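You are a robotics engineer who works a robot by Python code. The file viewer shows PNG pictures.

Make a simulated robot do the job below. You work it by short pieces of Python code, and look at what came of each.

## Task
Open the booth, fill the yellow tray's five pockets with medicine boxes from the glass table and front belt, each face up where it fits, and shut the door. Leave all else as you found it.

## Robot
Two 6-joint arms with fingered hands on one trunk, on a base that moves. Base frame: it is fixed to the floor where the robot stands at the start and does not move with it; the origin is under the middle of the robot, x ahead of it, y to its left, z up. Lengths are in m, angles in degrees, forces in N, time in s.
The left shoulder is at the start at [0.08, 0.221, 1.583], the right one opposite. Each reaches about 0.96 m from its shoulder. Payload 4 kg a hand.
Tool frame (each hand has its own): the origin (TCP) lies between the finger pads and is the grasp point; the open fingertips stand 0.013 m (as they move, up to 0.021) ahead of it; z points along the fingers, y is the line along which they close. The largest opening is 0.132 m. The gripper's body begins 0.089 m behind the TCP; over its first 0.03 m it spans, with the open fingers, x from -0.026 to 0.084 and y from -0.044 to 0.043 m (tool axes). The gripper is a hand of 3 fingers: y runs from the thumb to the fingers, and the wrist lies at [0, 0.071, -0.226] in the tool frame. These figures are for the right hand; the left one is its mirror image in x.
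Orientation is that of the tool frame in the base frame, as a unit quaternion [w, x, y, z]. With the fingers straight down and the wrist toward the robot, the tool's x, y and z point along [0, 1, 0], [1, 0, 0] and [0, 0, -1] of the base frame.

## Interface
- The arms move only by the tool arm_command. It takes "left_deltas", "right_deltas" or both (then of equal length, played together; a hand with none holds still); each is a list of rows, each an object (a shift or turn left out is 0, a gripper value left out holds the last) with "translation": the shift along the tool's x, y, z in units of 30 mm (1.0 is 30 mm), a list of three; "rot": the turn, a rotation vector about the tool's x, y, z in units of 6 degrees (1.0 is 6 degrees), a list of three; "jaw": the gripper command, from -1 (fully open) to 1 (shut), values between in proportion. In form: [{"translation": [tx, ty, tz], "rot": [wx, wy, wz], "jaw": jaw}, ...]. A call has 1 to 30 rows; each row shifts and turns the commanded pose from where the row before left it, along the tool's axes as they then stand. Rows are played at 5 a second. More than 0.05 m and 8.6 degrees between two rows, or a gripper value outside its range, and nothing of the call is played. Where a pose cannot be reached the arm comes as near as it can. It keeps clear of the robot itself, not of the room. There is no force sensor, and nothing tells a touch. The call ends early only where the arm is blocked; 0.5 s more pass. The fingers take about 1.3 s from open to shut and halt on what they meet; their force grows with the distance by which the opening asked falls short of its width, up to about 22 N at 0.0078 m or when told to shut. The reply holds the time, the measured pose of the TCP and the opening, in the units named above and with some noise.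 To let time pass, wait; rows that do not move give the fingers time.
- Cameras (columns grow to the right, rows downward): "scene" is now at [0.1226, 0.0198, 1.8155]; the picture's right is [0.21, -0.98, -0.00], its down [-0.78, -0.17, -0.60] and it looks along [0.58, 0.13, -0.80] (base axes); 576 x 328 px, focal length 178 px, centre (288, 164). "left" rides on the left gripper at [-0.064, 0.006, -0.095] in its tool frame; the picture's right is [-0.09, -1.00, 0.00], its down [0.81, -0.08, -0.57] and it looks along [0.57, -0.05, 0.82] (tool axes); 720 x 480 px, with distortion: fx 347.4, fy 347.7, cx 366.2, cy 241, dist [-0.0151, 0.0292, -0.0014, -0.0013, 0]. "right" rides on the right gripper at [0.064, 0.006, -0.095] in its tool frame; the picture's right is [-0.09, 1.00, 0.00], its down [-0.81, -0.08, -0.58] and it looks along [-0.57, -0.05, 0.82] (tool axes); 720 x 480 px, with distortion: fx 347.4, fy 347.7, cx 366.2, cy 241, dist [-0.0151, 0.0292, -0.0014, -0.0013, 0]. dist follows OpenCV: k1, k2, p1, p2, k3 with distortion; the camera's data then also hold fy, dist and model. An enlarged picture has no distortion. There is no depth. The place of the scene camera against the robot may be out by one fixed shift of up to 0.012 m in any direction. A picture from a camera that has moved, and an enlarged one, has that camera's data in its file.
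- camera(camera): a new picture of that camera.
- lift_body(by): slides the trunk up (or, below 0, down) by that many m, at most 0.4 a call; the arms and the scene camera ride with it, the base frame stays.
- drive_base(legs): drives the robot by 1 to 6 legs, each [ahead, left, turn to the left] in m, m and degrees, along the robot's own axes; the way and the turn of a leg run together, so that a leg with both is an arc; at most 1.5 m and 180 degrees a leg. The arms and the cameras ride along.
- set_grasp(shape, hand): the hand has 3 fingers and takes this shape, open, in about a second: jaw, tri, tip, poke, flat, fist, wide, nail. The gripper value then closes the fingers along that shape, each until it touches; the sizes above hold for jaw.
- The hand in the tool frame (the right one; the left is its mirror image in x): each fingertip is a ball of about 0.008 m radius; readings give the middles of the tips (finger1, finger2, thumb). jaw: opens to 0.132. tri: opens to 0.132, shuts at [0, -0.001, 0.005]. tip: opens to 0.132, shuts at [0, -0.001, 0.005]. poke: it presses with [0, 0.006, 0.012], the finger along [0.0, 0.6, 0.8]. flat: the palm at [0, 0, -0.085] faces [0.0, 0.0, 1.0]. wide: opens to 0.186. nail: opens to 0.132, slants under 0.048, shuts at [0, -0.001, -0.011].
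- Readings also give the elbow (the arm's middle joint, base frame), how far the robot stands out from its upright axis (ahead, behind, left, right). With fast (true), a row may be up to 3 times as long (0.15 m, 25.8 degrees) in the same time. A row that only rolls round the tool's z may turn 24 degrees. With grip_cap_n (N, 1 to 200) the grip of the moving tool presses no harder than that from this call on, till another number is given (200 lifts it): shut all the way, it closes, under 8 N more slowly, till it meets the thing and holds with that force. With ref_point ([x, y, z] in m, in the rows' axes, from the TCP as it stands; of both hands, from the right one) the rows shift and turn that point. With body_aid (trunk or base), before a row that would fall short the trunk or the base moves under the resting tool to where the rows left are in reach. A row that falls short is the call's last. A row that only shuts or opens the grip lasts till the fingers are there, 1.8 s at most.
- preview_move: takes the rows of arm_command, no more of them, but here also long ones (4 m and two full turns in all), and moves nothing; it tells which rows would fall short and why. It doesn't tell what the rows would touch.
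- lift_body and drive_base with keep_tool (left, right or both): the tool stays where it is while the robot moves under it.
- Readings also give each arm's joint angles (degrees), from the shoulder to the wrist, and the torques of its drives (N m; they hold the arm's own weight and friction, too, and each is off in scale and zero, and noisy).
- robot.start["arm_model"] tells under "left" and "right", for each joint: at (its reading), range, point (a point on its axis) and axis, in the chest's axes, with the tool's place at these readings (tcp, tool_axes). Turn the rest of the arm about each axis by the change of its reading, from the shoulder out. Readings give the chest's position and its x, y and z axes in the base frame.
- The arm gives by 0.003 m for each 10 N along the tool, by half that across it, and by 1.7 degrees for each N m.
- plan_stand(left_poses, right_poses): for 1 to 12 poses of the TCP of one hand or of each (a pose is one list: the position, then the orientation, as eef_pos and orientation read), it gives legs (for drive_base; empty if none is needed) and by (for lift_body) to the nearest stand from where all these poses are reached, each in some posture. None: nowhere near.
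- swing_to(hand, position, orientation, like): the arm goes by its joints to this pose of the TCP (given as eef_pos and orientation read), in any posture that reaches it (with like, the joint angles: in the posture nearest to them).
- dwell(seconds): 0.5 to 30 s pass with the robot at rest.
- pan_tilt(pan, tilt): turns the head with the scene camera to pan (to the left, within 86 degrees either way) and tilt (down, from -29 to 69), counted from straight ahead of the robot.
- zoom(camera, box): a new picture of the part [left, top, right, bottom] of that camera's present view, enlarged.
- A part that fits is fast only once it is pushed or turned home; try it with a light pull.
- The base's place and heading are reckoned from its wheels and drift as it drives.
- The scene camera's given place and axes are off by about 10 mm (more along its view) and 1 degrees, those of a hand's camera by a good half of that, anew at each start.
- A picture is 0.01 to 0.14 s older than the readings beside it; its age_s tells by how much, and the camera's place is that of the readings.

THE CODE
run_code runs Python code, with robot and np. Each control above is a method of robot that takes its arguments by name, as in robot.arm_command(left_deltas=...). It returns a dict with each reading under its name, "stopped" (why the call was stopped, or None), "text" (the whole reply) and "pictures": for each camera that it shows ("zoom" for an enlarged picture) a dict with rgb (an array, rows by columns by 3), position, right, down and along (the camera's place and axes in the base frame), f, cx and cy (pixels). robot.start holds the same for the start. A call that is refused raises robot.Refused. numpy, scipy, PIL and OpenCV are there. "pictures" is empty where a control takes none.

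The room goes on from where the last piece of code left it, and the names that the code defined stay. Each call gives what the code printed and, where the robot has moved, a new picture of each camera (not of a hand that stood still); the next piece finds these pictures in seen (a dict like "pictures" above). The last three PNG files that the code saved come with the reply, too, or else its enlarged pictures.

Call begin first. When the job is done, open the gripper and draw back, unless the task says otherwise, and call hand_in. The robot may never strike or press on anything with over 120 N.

Request:
begin()

```text
The code runs in /workdir/runs/start0.
t: 0.0
left_eef_pos: [0.4867, 0.2897, 0.8749]
left_orientation: [0.0, 0.707, 0.707, -0.001]
left_opening: 0.1319
left_shape: jaw
left_fingertips: [[-0.0122, 0.0737, 0.0049], [0.012, 0.0739, 0.005], [-0.0005, -0.0741, 0.0039]]
left_joint angles: [8.3, 20.5, 0.0, 51.3, -5.7, -111.3, -8.5]
left_joint torques: [1.33, 12.8, 0.22, 5.06, 0.06, -0.43, 0.0]
left_elbow: [0.2454, 0.2467, 1.2452]
right_eef_pos: [0.459, -0.1711, 0.8748]
right_orientation: [-0.002, 0.707, 0.707, -0.001]
right_opening: 0.1319
right_shape: jaw
right_fingertips: [[0.0116, 0.0739, 0.0051], [-0.0122, 0.0744, 0.0045], [0.0002, -0.0747, 0.004]]
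right_joint angles: [-6.4, 14.7, 0.0, 59.8, 4.5, -114.2, 6.7]
right_joint torques: [0.27, 11.73, -0.76, 6.81, 0.11, -0.44, -0.03]
right_elbow: [0.211, -0.2062, 1.2287]
trunk travel left (down, up): [-0.835, 0.005]
robot x, y, heading: [0.0001, 0.0001, -0.0]
stands out: [0.616, 0.29, 0.335, 0.3]
chest position: [0.0045, -0.0, 1.5824]
chest axes: [[1.0, 0.0, -0.0026], [0.0, 1.0, -0.0003], [0.0026, 0.0003, 1.0]]
head pan, tilt: [12.4, 53.3]
at 0 s; pictures: scene, right, left
```

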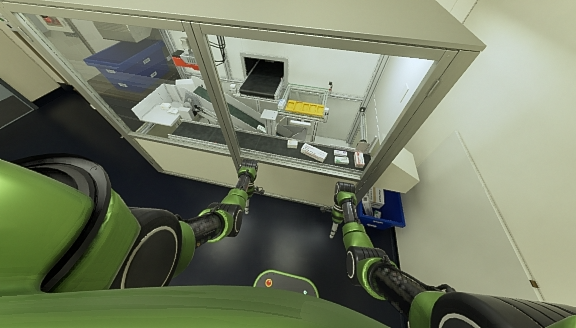

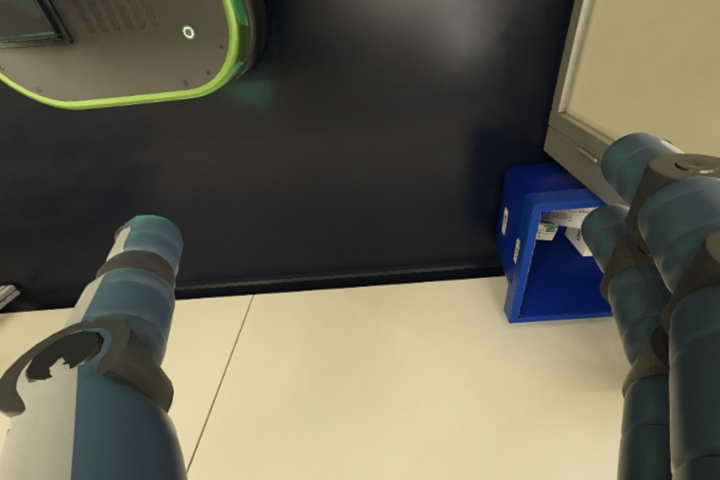

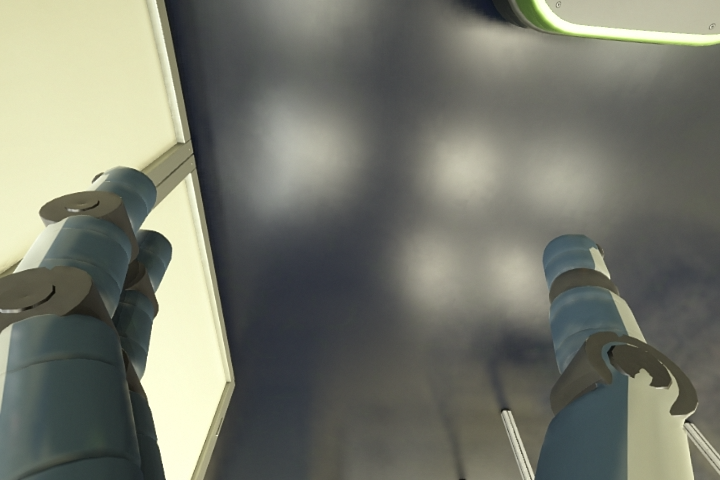

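```python
import json
print(robot.start.keys())
print(robot.start["arm_model"])
from PIL import Image
import cv2
def save(p,name,scale=1):
    im=Image.fromarray(np.asarray(p['rgb'],dtype=np.uint8))
    if scale!=1: im=im.resize((int(im.width*scale),int(im.height*scale)),Image.LANCZOS)
    im.save(name)
r=robot.zoom(camera="scene",box=[200,20,420,200])
p=r['pictures']['zoom']; print({k:(v if k!='rgb' else v.shape) for k,v in p.items()})
save(p,'a.png')
r=robot.zoom(camera="scene",box=[250,90,380,180])
save(r['pictures']['zoom'],'b.png')
r=robot.zoom(camera="scene",box=[0,0,576,328])
save(r['pictures']['zoom'],'c.png')
```

```text
dict_keys(['stopped', 'text', 't', 'left_eef_pos', 'left_orientation', 'left_opening', 'left_shape', 'left_fingertips', 'left_joint angles', 'left_joint torques', 'left_elbow', 'right_eef_pos', 'right_orientation', 'right_opening', 'right_shape', 'right_fingertips', 'right_joint angles', 'right_joint torques', 'right_elbow', 'trunk travel left (down, up)', 'robot x, y, heading', 'stands out', 'chest position', 'chest axes', 'head pan, tilt', 'pictures', 'arm_model'])
{'left': {'at': [8.31, 20.48, 0.0, 51.3, -5.71, -111.3, -8.46], 'range': [[-107.0, 107.0], [-66.0, 124.0], [0.0, 0.0], [2.0, 147.0], [-164.0, 164.0], [-115.0, 115.0], [-172.0, 172.0]], 'point': [[0.0757, 0.2203, 0.104], [0.0759, 0.2204, 0.0004], [0.1151, 0.2261, -0.1049], [0.2418, 0.2445, -0.3372], [0.3331, 0.2579, -0.4072], [0.5519, 0.2898, -0.4793], [0.5071, 0.2898, -0.5331]], 'axis': [[-0.0026, -0.0003, 1.0], [0.1445, -0.9895, 0.0001], [0.0, 0.0, 0.0], [0.1445, -0.9895, 0.0001], [-0.9407, -0.1373, 0.3102], [0.1133, -0.9891, -0.0944], [0.6396, -0.0001, 0.7687]], 'slides': [False, False, False, False, False, False, False], 'tcp': [0.4821, 0.2899, -0.7052], 'tool_axes': [[-0.0001,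 1.0, 0.0003], [1.0, 0.0001, 0.0041], [0.0041, 0.0003, -1.0]]}, 'right': {'at': [-6.36, 14.71, 0.0, 59.82, 4.47, -114.19, 6.73], 'range': [[-107.0, 107.0], [-66.0, 124.0], [0.0, 0.0], [2.0, 147.0], [-164.0, 164.0], [-115.0, 115.0], [-172.0, 172.0]], 'point': [[0.0757, -0.2213, 0.1039], [0.0759, -0.2213, 0.0003], [0.1046, -0.2181, -0.1085], [0.2079, -0.2066, -0.3525], [0.3029, -0.196, -0.418], [0.5258, -0.1712, -0.4795], [0.481, -0.1711, -0.5333]], 'axis': [[0.0026, 0.0003, -1.0], [0.1108, -0.9938, 0.0], [0.0, 0.0, 0.0], [0.1108, -0.9938, 0.0], [0.9585, 0.1068, -0.2643], [0.0899, -0.9931, -0.0753], [-0.6396, 0.0003, -0.7687]], 'slides': [False, False, False, False, False, False, False], 'tcp': [0.456, -0.1711, -0.7054], 'tool_axes': [[0.0001, 1.0, 0.0003], [1.0, -0.0001, 0.0042], [0.0042, 0.0003, -1.0]]}}
{'position': array([0.1226, 0.0198, 1.8155]), 'right': array([ 2.140e-01, -9.768e-01, -3.000e-04]), 'down': array([-0.7849, -0.1718, -0.5953]), 'along': array([ 0.5815,  0.1276, -0.8035]), 'f': 324.1, 'cx': 247.9, 'cy': 262.4, 'age_s': 0.041, 'rgb': (328, 576, 3)}
at 0 s; pictures: a.png, b.png, c.png
```

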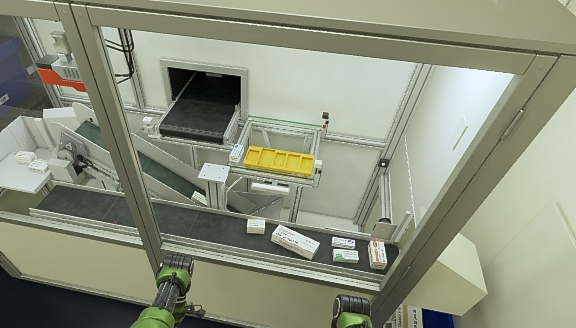

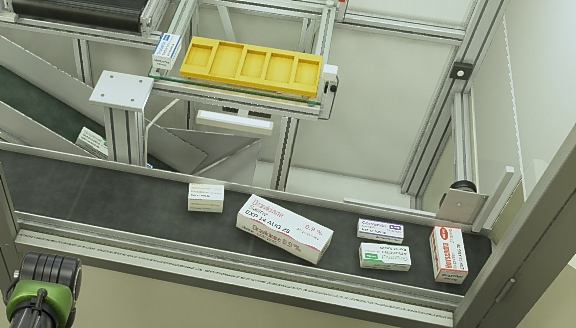

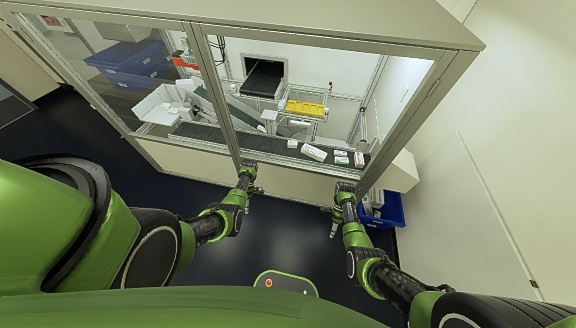

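```python
r=robot.pan_tilt(pan=10,tilt=30)
print(r['text'])
save(r['pictures']['scene'],'a.png',2)
r=robot.zoom(camera="scene",box=[170,100,330,260])
save(r['pictures']['zoom'],'b.png',2)
r=robot.zoom(camera="scene",box=[0,60,260,260])
save(r['pictures']['zoom'],'c.png',2)
```

```text
t: 1.3
left_eef_pos: [0.4868, 0.2898, 0.875]
left_orientation: [0.0, 0.707, 0.707, -0.001]
left_opening: 0.1319
left_shape: jaw
left_fingertips: [[-0.0122, 0.0737, 0.0049], [0.012, 0.0739, 0.005], [-0.0005, -0.0741, 0.0039]]
left_joint angles: [8.3, 20.6, 0.0, 51.2, -5.7, -111.3, -8.5]
left_joint torques: [0.68, 12.27, -0.03, 4.46, 0.07, -0.51, -0.07]
left_elbow: [0.2454, 0.2467, 1.2452]
right_eef_pos: [0.4591, -0.171, 0.8751]
right_orientation: [-0.002, 0.707, 0.707, -0.001]
right_opening: 0.1319
right_shape: jaw
right_fingertips: [[0.0116, 0.0739, 0.0051], [-0.0122, 0.0744, 0.0045], [0.0002, -0.0747, 0.004]]
right_joint angles: [-6.4, 14.7, 0.0, 59.8, 4.5, -114.3, 6.7]
right_joint torques: [0.23, 11.55, -0.61, 6.65, 0.12, -0.42, -0.01]
right_elbow: [0.211, -0.2062, 1.2287]
trunk travel left (down, up): [-0.835, 0.005]
robot x, y, heading: [0.0001, 0.0001, -0.0]
stands out: [0.617, 0.29, 0.335, 0.3]
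chest position: [0.0045, -0.0, 1.5824]
chest axes: [[1.0, 0.0, -0.0026], [0.0, 1.0, -0.0003], [0.0026, 0.0003, 1.0]]
head pan, tilt: [10.0, 30.1]
Traceback (most recent call last):
  File "code2", line 4, in <module>
    save(r['pictures']['scene'],'a.png',2)
         ~~~~~~~~~~~~~^^^^^^^^^
KeyError: 'scene'
at 1 s; pictures: scene
```

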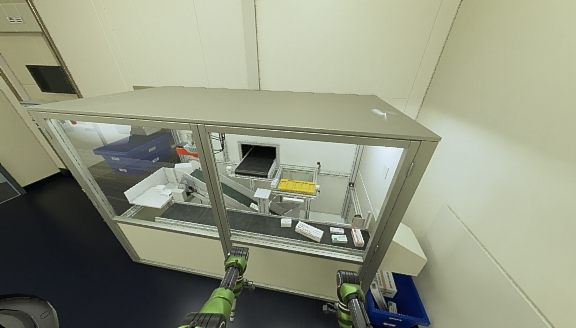

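```python
def Z(box,name,cam='scene',s=2):
    r=robot.zoom(camera=cam,box=box); p=r['pictures']['zoom']; save(p,name,s); return p
Z([150,110,290,270],'a.png')
Z([320,110,460,310],'b.png')
Z([10,90,460,320],'c.png')
```

```text
at 1 s; pictures: a.png, b.png, c.png
```

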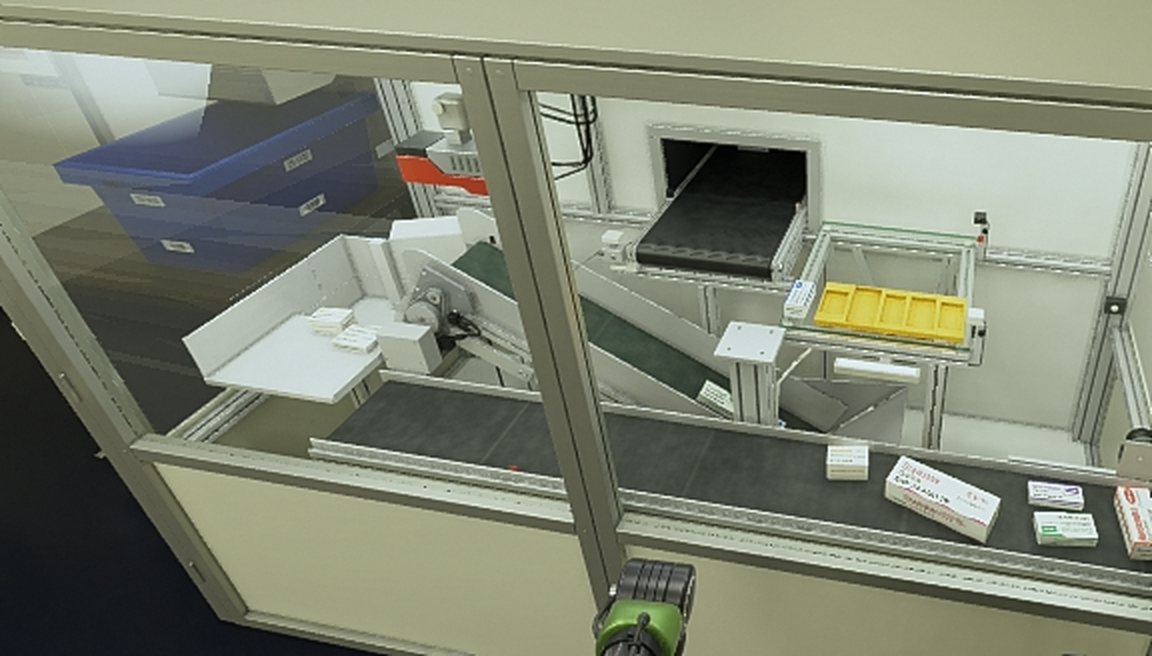

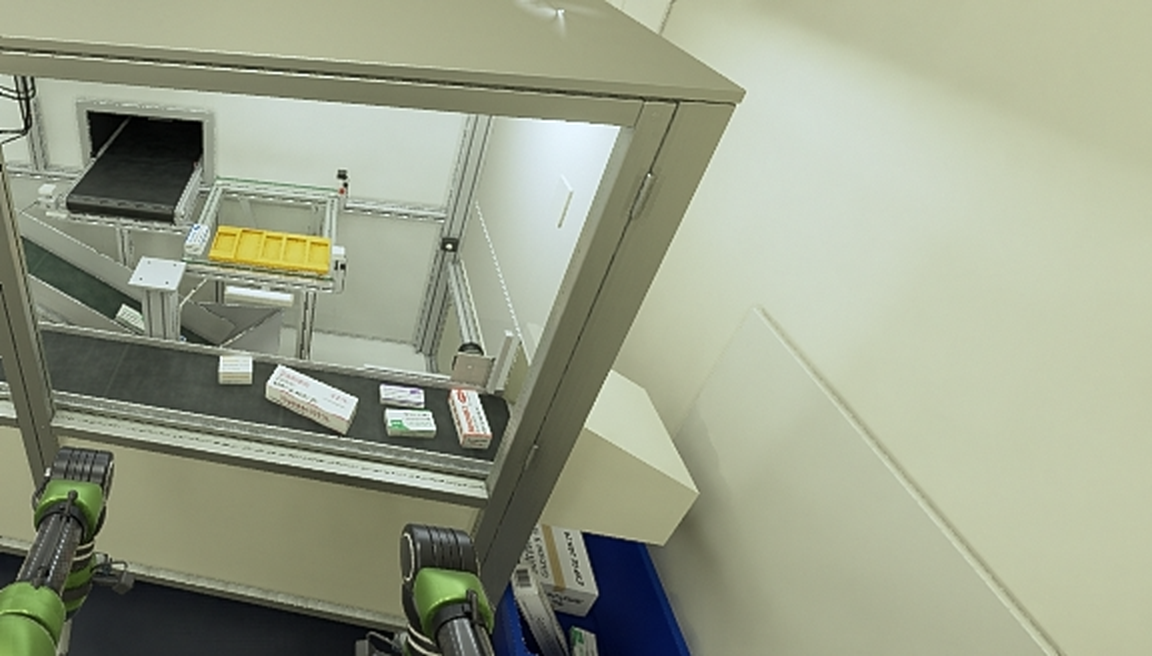

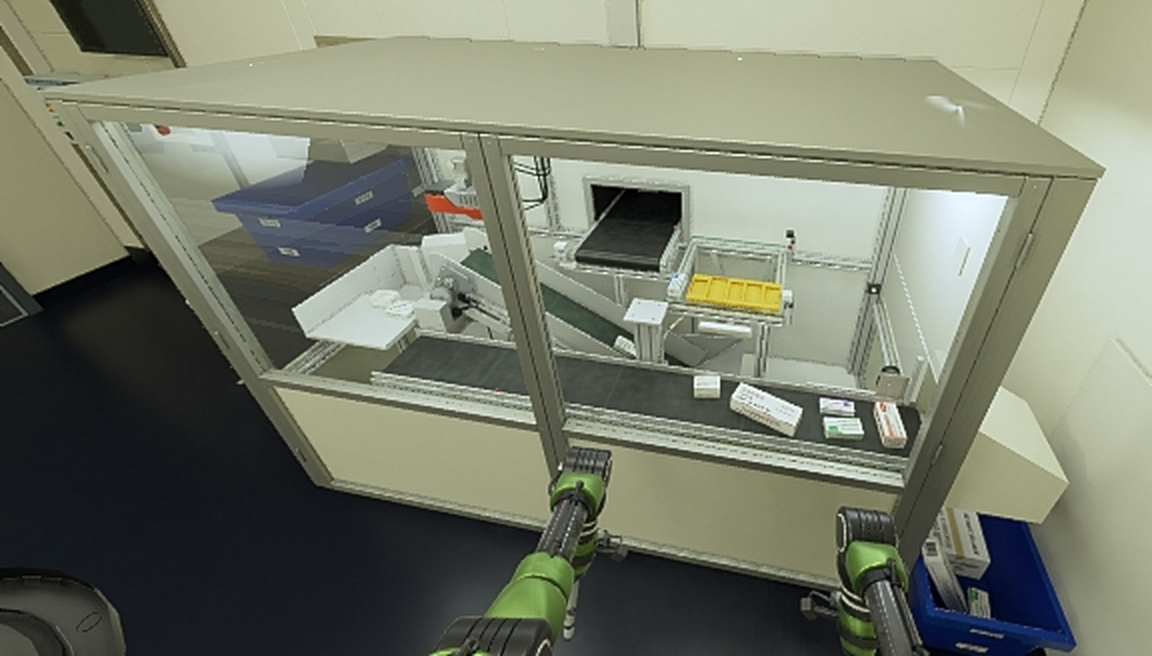

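```python
from scipy.spatial.transform import Rotation as Rot
np.set_printoptions(precision=4,suppress=True)
def ray(p,u,v):
    f=p['f']; fy=p.get('fy',f) or f
    x=(u-p['cx'])/f; y=(v-p['cy'])/fy
    d=p.get('dist',None)
    if d is not None and np.any(np.asarray(d)!=0):
        K=np.array([[f,0,p['cx']],[0,fy,p['cy']],[0,0,1.]])
        x,y=cv2.undistortPoints(np.array([[[u,v]]],float),K,np.asarray(d,float))[0,0]
    r=np.asarray(p['right'])*x+np.asarray(p['down'])*y+np.asarray(p['along'])
    return np.asarray(p['position'],float), r/np.linalg.norm(r)
def onplane(p,u,v,axis=2,val=0.):
    o,d=ray(p,u,v); t=(val-o[axis])/d[axis]; return o+t*d
def proj(p,X):
    X=np.atleast_2d(X)-np.asarray(p['position'])
    c=np.stack([X@np.asarray(p['right']),X@np.asarray(p['down']),X@np.asarray(p['along'])],1)
    f=p['f']; fy=p.get('fy',f) or f
    d=p.get('dist',None)
    if d is not None:
        K=np.array([[f,0,p['cx']],[0,fy,p['cy']],[0,0,1.]])
        return cv2.projectPoints(c,np.zeros(3),np.zeros(3),K,np.asarray(d,float))[0][:,0]
    return np.stack([p['cx']+f*c[:,0]/c[:,2],p['cy']+fy*c[:,1]/c[:,2]],1)
def tri(obs):
    A=np.zeros((3,3));b=np.zeros(3);L=[]
    for p,u,v in obs:
        o,d=ray(p,u,v); M=np.eye(3)-np.outer(d,d); A+=M;b+=M@o;L.append((o,M))
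    X=np.linalg.solve(A,b)
    return X,[float(np.linalg.norm(M@(X-o))) for o,M in L]
P0=robot.start['pictures']
for k in P0: print(k,{a:b for a,b in P0[k].items() if a!='rgb'})
print(onplane(P0['left'],193,155),onplane(P0['left'],234,383),onplane(P0['left'],165,0))
print(onplane(P0['right'],545,150),onplane(P0['right'],574,0),onplane(P0['right'],500,275),onplane(P0['right'],180,298))
print(onplane(P0['scene'],161,172),onplane(P0['scene'],320,207))
```

```text
scene {'position': array([0.1226, 0.0198, 1.8155]), 'right': array([ 0.214 , -0.9768, -0.0003]), 'down': array([-0.7849, -0.1718, -0.5953]), 'along': array([ 0.5815,  0.1276, -0.8035]), 'f': 177.8, 'cx': 288.0, 'cy': 164.0, 'age_s': 0.041}
right {'position': array([ 0.4669, -0.1065,  0.9701]), 'right': array([ 0.9956, -0.0934, -0.0006]), 'down': array([-0.0761, -0.8149,  0.5746]), 'along': array([-0.0542, -0.572 , -0.8184]), 'f': 347.4, 'cx': 366.2, 'cy': 241.0, 'fy': 347.7, 'dist': array([-0.0151,  0.0292, -0.0014, -0.0013,  0.    ]), 'model': 'radial', 'age_s': 0.037}
left {'position': array([0.4925, 0.2263, 0.9693]), 'right': array([-0.9955, -0.0945,  0.0018]), 'down': array([-0.0763,  0.8156,  0.5736]), 'along': array([-0.0557,  0.5709, -0.8192]), 'f': 347.4, 'cx': 366.2, 'cy': 241.0, 'fy': 347.7, 'dist': array([-0.0151,  0.0292, -0.0014, -0.0013,  0.    ]), 'model': 'radial', 'age_s': 0.042}
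[ 0.9551  0.6462 -0.    ] [0.9768 1.7858 0.    ] [0.945  0.2791 0.    ]
[ 0.9472 -0.5137  0.    ] [ 0.9387 -0.1609  0.    ] [ 0.8782 -0.9825  0.    ] [-0.3381 -0.986   0.    ]
[ 0.9829  1.808  -0.    ] [ 0.9469 -0.1522 -0.    ]
at 1 s; pictures: none, as the robot has not moved
```

```python
S=dict(robot.start)
def upd(r):
    for k,v in r.items():
        if k not in('pictures','text'): S[k]=v
    return r
def q2R(q): return Rot.from_quat([q[1],q[2],q[3],q[0]]).as_matrix()
def R2q(R):
    q=Rot.from_matrix(R).as_quat(); return [float(q[3]),float(q[0]),float(q[1]),float(q[2])]
def pose(h): return np.array(S[h+'_eef_pos'],float), q2R(S[h+'_orientation'])
def rows_to(p0,R0,p1,R1,step=0.03,astep=6.,jaw=None):
    rv=Rot.from_matrix(R0.T@R1).as_rotvec()
    n=int(max(1,np.ceil(np.linalg.norm(p1-p0)/step),np.ceil(np.degrees(np.linalg.norm(rv))/astep)))
    rows=[];Rc=R0
    for i in range(n):
        row={'translation':[float(a) for a in (Rc.T@((p1-p0)/n))/0.03],'rot':[float(a) for a in np.degrees(rv/n)/6]}
        if jaw is not None: row['jaw']=float(jaw)
        rows.append(row); Rc=Rc@Rot.from_rotvec(rv/n).as_matrix()
    return rows
def path_rows(h,wps,step=0.03,astep=6.,jaw=None):
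    p,R=pose(h); rows=[]
    for w in wps:
        p1=p if w[0] is None else np.array(w[0],float); R1=R if w[1] is None else w[1]
        rows+=rows_to(p,R,p1,R1,step,astep,jaw); p,R=p1,R1
    return rows,p,R
def status(h):
    p,R=pose(h)
    print(h,'t',S['t'],'p',p,'z',R[:,2].round(3),'y',R[:,1].round(3),'open',S[h+'_opening'],'J',S[h+'_joint angles'],'elb',S[h+'_elbow'],'stop',S.get('stopped'))
def path(h,wps,step=0.03,astep=6.,jaw=None,quiet=False,**kw):
    rows,p,R=path_rows(h,wps,step,astep,jaw)
    for i in range(0,len(rows),30):
        r=upd(robot.arm_command(**{h+'_deltas':rows[i:i+30]},**kw))
        if r['stopped']: print('STOPPED',r['stopped']); break
    pp,RR=pose(h)
    if not quiet:
        status(h); print('  err',(pp-p).round(4),round(np.degrees(Rot.from_matrix(R.T@RR).magnitude()),2))
    return r
def move(h,p=None,R=None,**kw): return path(h,[(p,R)],**kw)
def rel(h,d,**kw): return move(h,pose(h)[0]+np.array(d,float),None,**kw)
def grip(h,j,**kw):
    r=upd(robot.arm_command(**{h+'_deltas':[{'jaw':float(j)}]},**kw)); print(h,'opening',S[h+'_opening'],r['stopped']); return r
def prev(h,wps):
    rows,p,R=path_rows(h,wps,step=0.2,astep=30)
    r=robot.preview_move(**{h+'_deltas':rows}); print(r['text']); return r
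def cam(c):
    r=robot.camera(camera=c); upd(r); return r['pictures'][c]
def frame(z,y):
    z=np.array(z,float);z/=np.linalg.norm(z);y=np.array(y,float);y-=z*(y@z);y/=np.linalg.norm(y)
    return np.stack([np.cross(y,z),y,z],1)
r=robot.camera(camera='scene'); print(r.keys(), r['text'])
prev('left',[([0.42,0.42,0.80],None)])
```

```text
dict_keys(['stopped', 'text', 'taken', 'pictures']) taken
every row is in reach
left fingertips at the last pose, as now bent (base frame): [[0.493, 0.409, 0.796], [0.493, 0.433, 0.796], [0.344, 0.42, 0.797]]
at 1 s; pictures: scene
```

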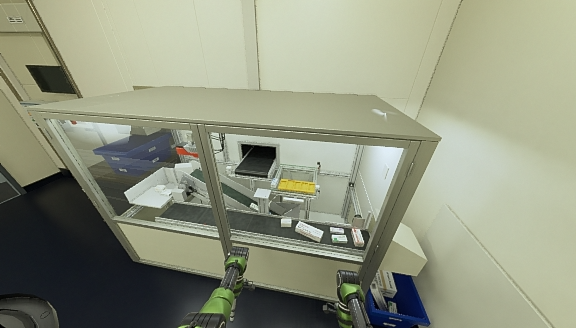

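```python
def cam(c): return robot.camera(camera=c)['pictures'][c]
move('left',[0.36,0.45,0.80])
p=Z([190,200,280,300],'a.png')
p2=Z([170,110,250,200],'b.png')
```

```text
left t 4.1 p [0.3602 0.4522 0.7995] z [-0.001 -0.001 -1.   ] y [ 1.    -0.    -0.001] open 0.1319 J [33.5, 16.6, 0.0, 42.8, -20.8, -94.0, -28.4] elb [0.2017, 0.3011, 1.2325] stop None
  err [ 0.0002  0.0022 -0.0005] 0.0
at 4 s; pictures: scene, left, a.png, b.png
```

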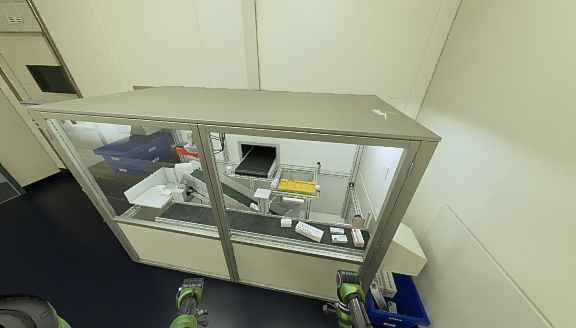

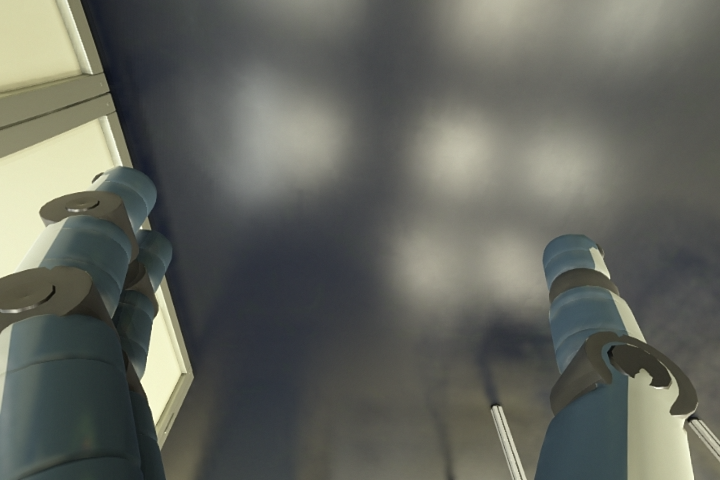

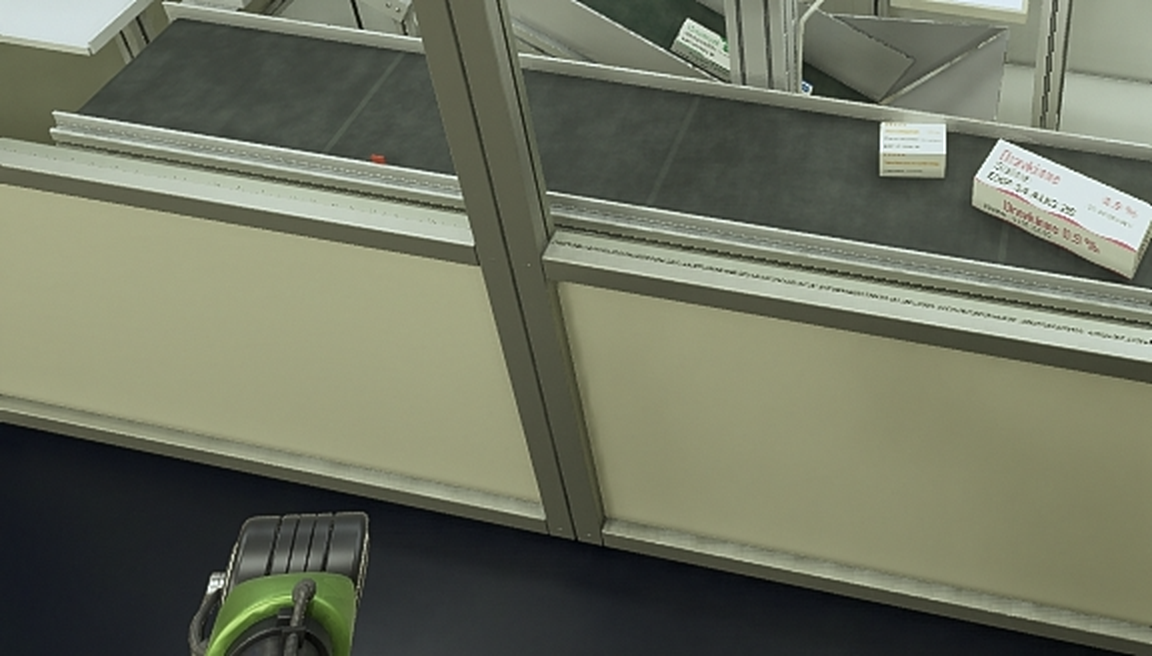

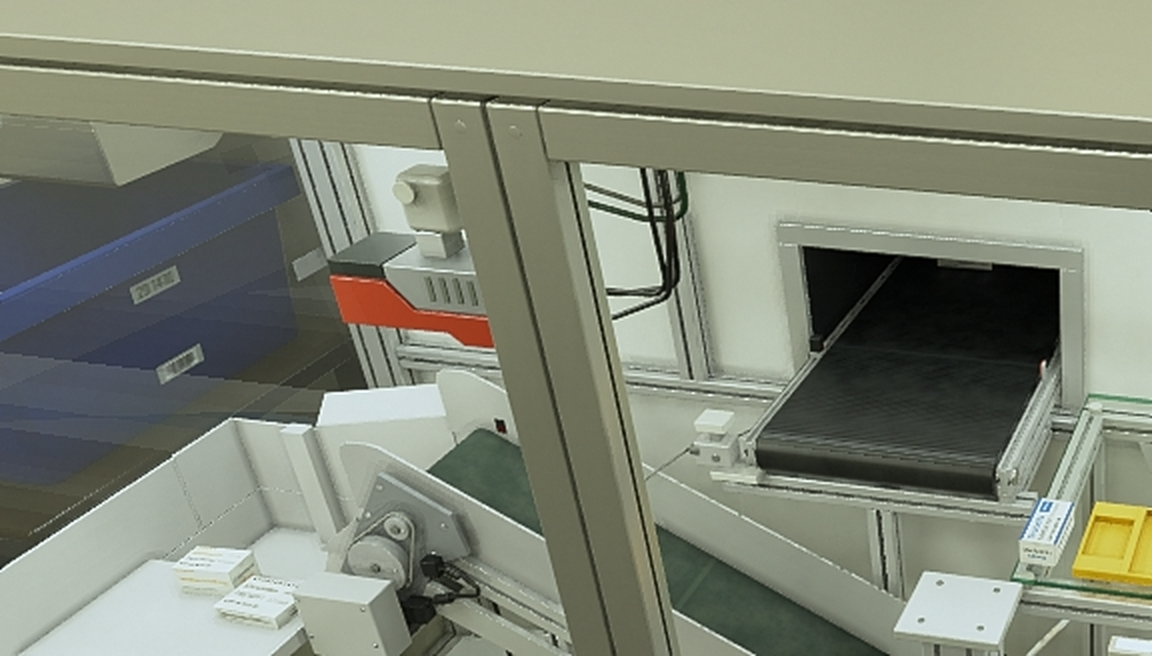

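```python
upd(robot.pan_tilt(pan=55,tilt=25))
p=cam('scene'); save(p,'a.png',2)
p=Z([190,90,350,250],'b.png')
```

```text
at 6 s; pictures: scene, a.png, b.png
```

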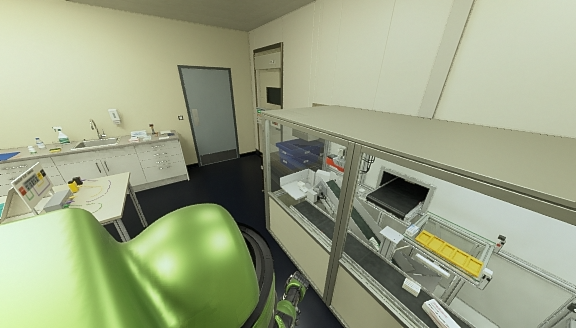

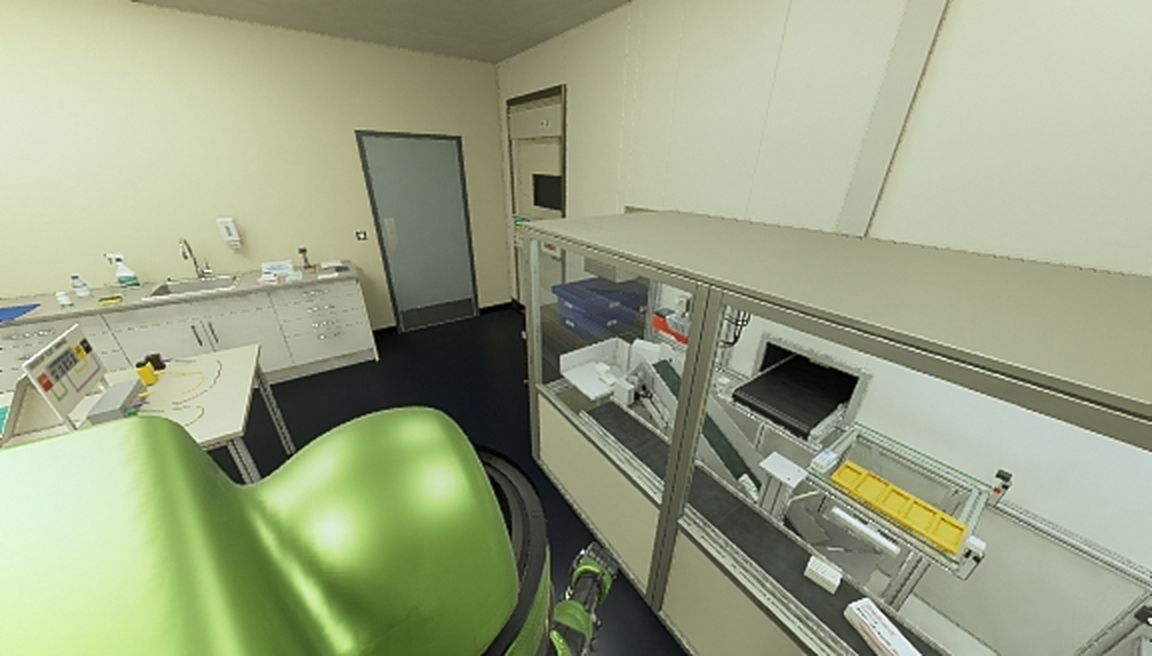

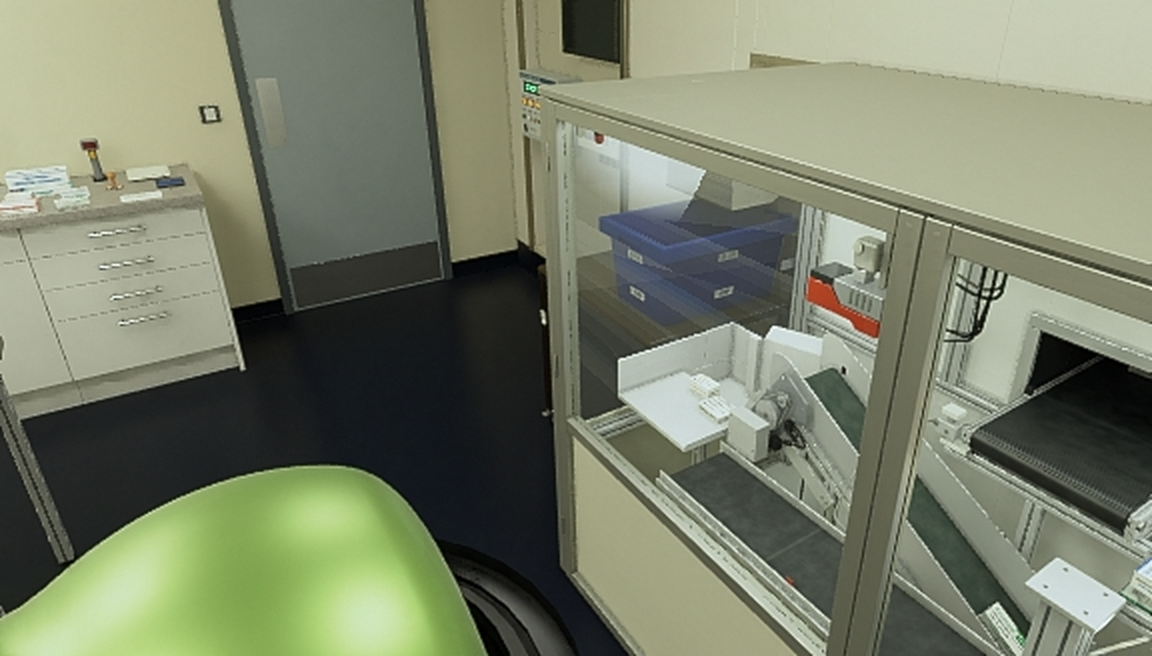

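```python
upd(robot.pan_tilt(pan=86,tilt=15))
pl=cam('scene'); save(pl,'a.png',2)
upd(robot.pan_tilt(pan=-86,tilt=15))
pr=cam('scene'); save(pr,'b.png',2)
upd(robot.pan_tilt(pan=-25,tilt=30))
pm=cam('scene'); save(pm,'c.png',2)
```

```text
at 12 s; pictures: scene, a.png, b.png, c.png
```

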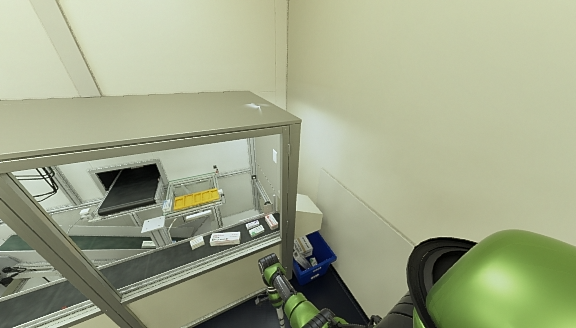

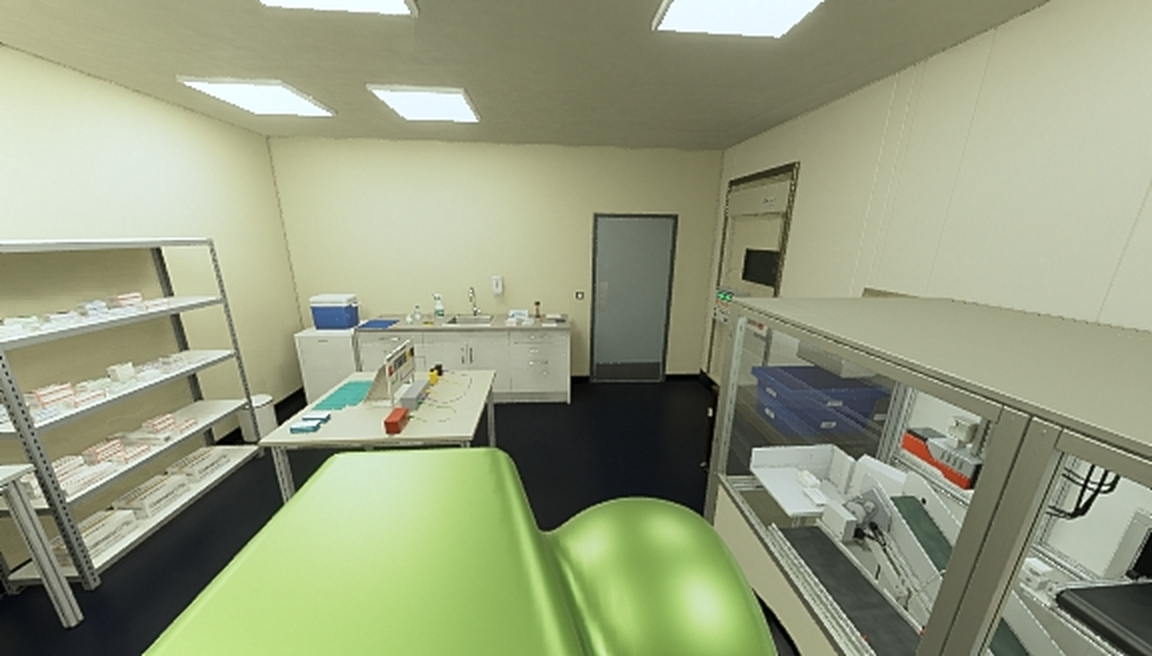

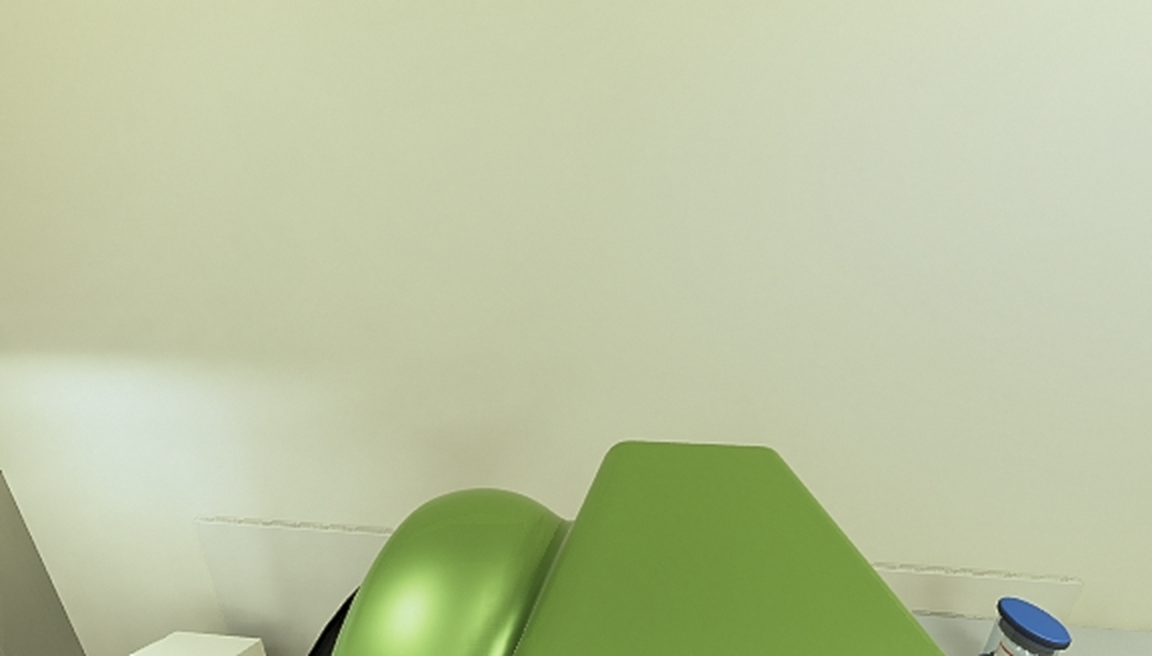

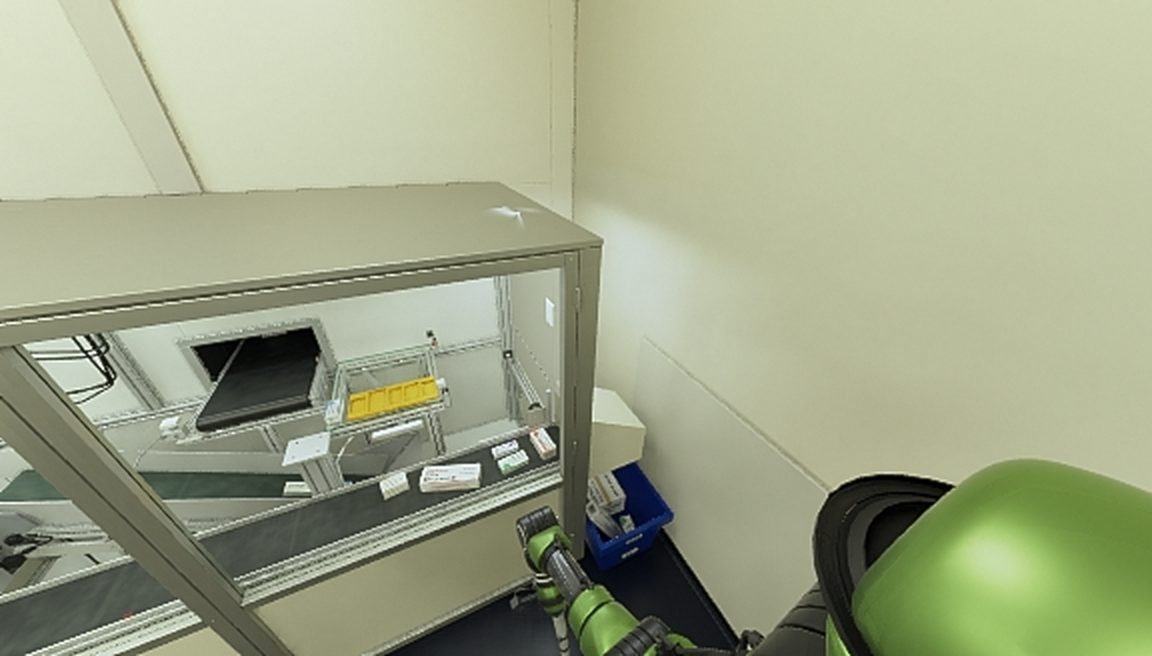

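```python
print('table legs',onplane(P0['left'],505,411),onplane(P0['left'],688,423))
print('right-behind leg',onplane(P0['right'],15,292))
print('left rear leg',onplane(pl,37,312),'shelf',onplane(pl,46,293))
print('table top',onplane(pl,237,220,2,0.75),onplane(pl,130,222,2,0.75))
upd(robot.pan_tilt(pan=0,tilt=40))
move('left',[0.40,0.27,0.85])
r=upd(robot.drive_base(legs=[[0.0,0.62,0]])); print(r['text'])
```

```text
table legs [-0.3979  1.9128  0.    ] [-1.3778  1.9129  0.    ]
right-behind leg [-0.926  -0.8967  0.    ]
left rear leg [-2.3699  1.6288 -0.    ] shelf [-2.5254  1.8385  0.    ]
table top [-0.4081  1.9381  0.75  ] [-1.5911  1.9882  0.75  ]
left t 14.9 p [0.4002 0.2646 0.8497] z [ 0.  0. -1.] y [1. 0. 0.] open 0.1319 J [6.5, 5.8, 0.0, 66.9, -4.6, -112.5, -6.7] elb [0.1566, 0.2296, 1.2134] stop None
  err [ 0.0002 -0.0054 -0.0003] 0.26
t: 18.7
left_eef_pos: [0.3975, 0.8961, 0.8481]
left_orientation: [0.0, 0.708, 0.706, -0.001]
left_opening: 0.1319
left_shape: jaw
left_fingertips: [[-0.0122, 0.0737, 0.0049], [0.012, 0.0739, 0.005], [-0.0005, -0.0741, 0.0039]]
left_joint angles: [6.6, 5.9, 0.0, 66.9, -4.5, -112.5, -6.8]
left_joint torques: [1.31, 8.72, 0.37, 4.79, -0.12, -0.4, -0.09]
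left_elbow: [0.1523, 0.8612, 1.2159]
right_eef_pos: [0.4563, 0.4591, 0.8742]
right_orientation: [-0.001, 0.709, 0.706, 0.0]
right_opening: 0.1319
right_shape: jaw
right_fingertips: [[0.0116, 0.0739, 0.0051], [-0.0122, 0.0744, 0.0045], [0.0002, -0.0747, 0.004]]
right_joint angles: [-6.4, 14.8, 0.0, 59.6, 4.5, -114.2, 6.7]
right_joint torques: [-0.39, 12.01, -0.74, 6.97, 0.19, -0.49, 0.01]
right_elbow: [0.2077, 0.4242, 1.2318]
trunk travel left (down, up): [-0.835, 0.005]
robot x, y, heading: [-0.0004, 0.6331, -0.1]
stands out: [0.59, 0.29, 0.308, 0.302]
chest position: [0.0003, 0.6308, 1.5825]
chest axes: [[1.0, -0.0035, -0.0022], [0.0035, 1.0, 0.0013], [0.0022, -0.0013, 1.0]]
head pan, tilt: [0.1, 40.0]
at 19 s; pictures: scene, right, left
```

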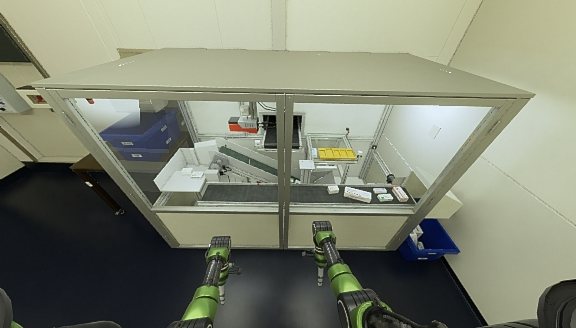

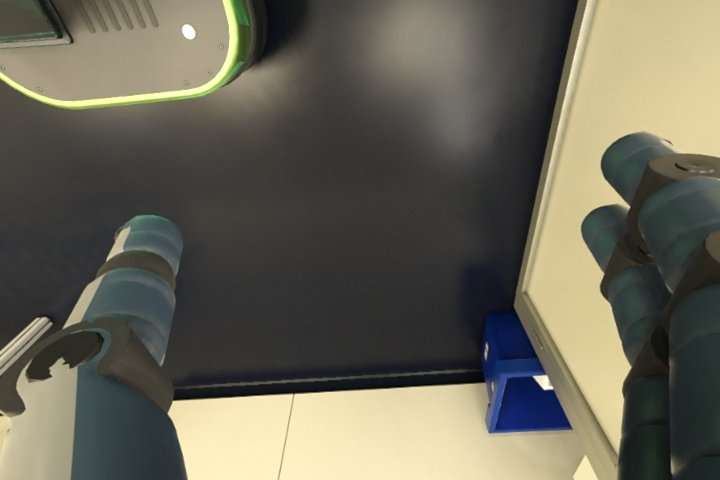

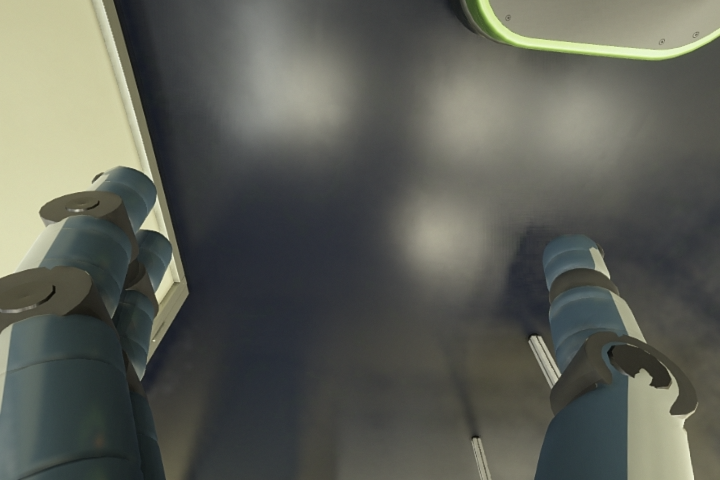

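```python
pA=Z([235,85,335,145],'a.png')
pB=Z([235,140,335,200],'b.png')
pC=Z([235,195,335,255],'c.png')
```

```text
at 19 s; pictures: a.png, b.png, c.png
```

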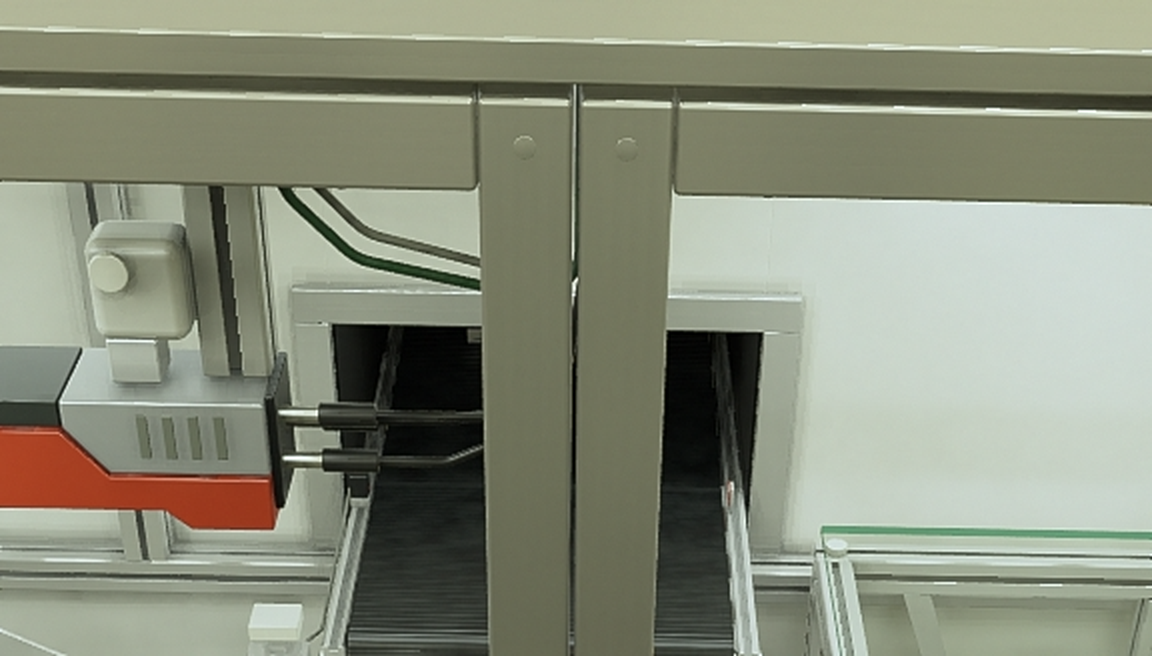

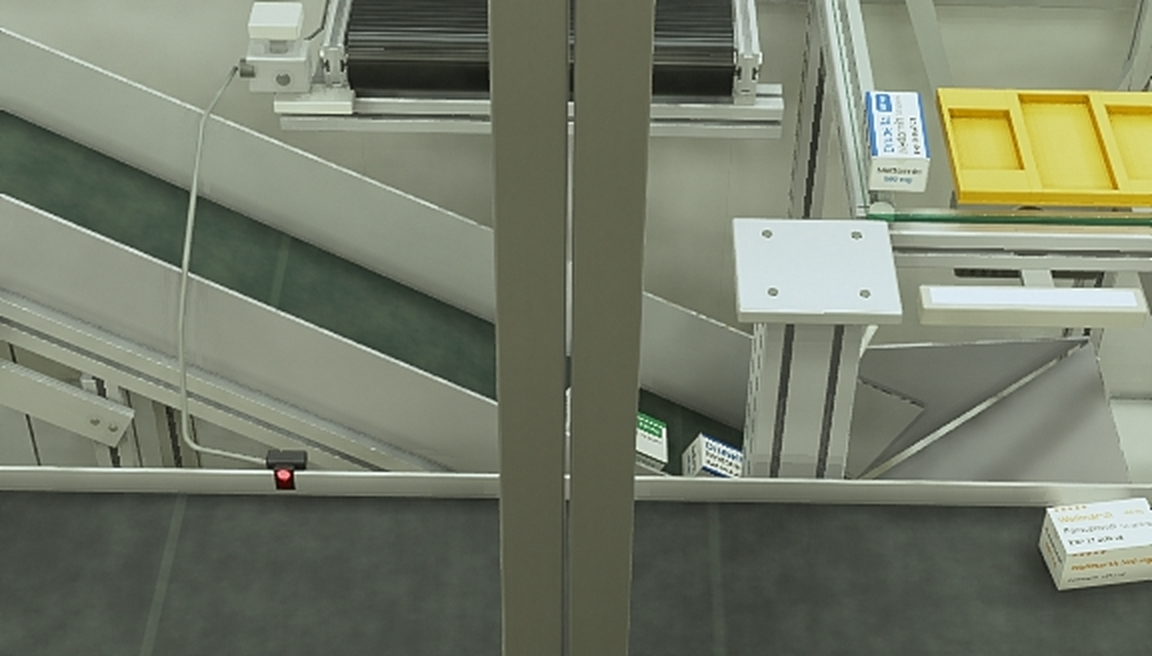

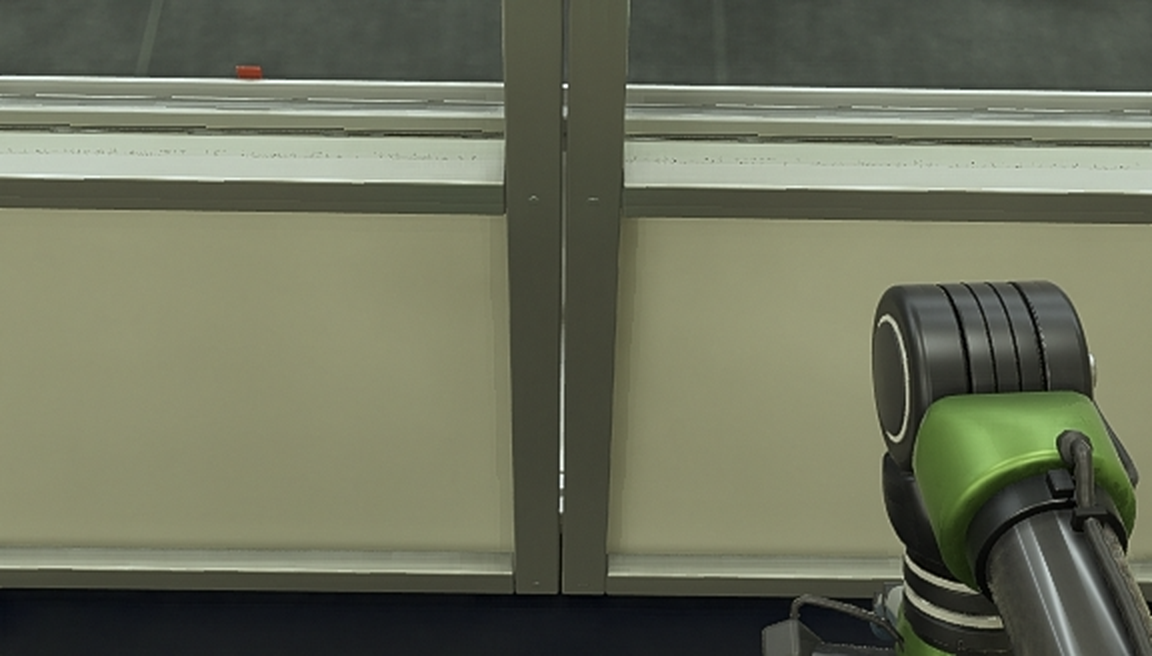

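```python
# triangulate bolt caps on right door stile with the earlier zooms (p2: top; earlier 'p' was overwritten)
print('top bolt R',tri([(pA,626/2,149/2),(p2,515/2,131/2)]))
print('top bolt L',tri([(pA,524/2,147/2),(p2,460/2,126/2)]))
print('floor',onplane(pC,562/2,594/2))
for x in (0.94,0.95,0.96):
    print(x)
    for n,(pp,u,v) in dict(railtop=(pC,700,187),railbot=(pC,700,217),stileR=(pC,622,200),gap=(pC,565,200),stileL=(pC,505,200),toprail_t=(pA,800,103),toprail_b=(pA,800,196),roof=(pA,800,45)).items():
        print('  ',n,onplane(pp,u/2,v/2,0,x))
z=onplane(pC,350,187/2,0,0.95)[2]
print('glass line',onplane(pC,350,161/2,2,z),'rear',onplane(pC,350,141/2,2,z))
```

```text
top bolt R (array([0.9527, 0.6218, 1.5476]), [0.00501959673388754, 0.005019596733887541])
top bolt L (array([0.9518, 0.6644, 1.549 ]), [0.005148577652346644, 0.005148577652346625])
floor [0.9644 0.6747 0.    ]
0.94
   railtop [0.94   0.5662 0.6793]
   railbot [0.94   0.5652 0.6431]
   stileR [0.94   0.6208 0.6641]
   gap [0.94   0.661  0.6642]
   stileL [0.94   0.7033 0.6644]
   toprail_t [0.94   0.5512 1.5654]
   toprail_b [0.94   0.5488 1.527 ]
   roof [0.94   0.5526 1.5881]
0.95
   railtop [0.95   0.5654 0.6649]
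   railbot [0.95   0.5644 0.6283]
   stileR [0.95   0.6207 0.6494]
   gap [0.95   0.6614 0.6496]
   stileL [0.95   0.7042 0.6498]
   toprail_t [0.95   0.5502 1.562 ]
   toprail_b [0.95   0.5478 1.5232]
   roof [0.95   0.5516 1.585 ]
0.96
   railtop [0.96   0.5646 0.6505]
   railbot [0.96   0.5636 0.6134]
   stileR [0.96   0.6206 0.6348]
   gap [0.96   0.6618 0.635 ]
   stileL [0.96   0.7051 0.6352]
   toprail_t [0.96   0.5492 1.5586]
   toprail_b [0.96   0.5468 1.5193]
   roof [0.96   0.5507 1.5819]
glass line [0.9719 0.5646 0.6649] rear [0.9891 0.564  0.6649]
at 19 s; pictures: none, as the robot has not moved
```

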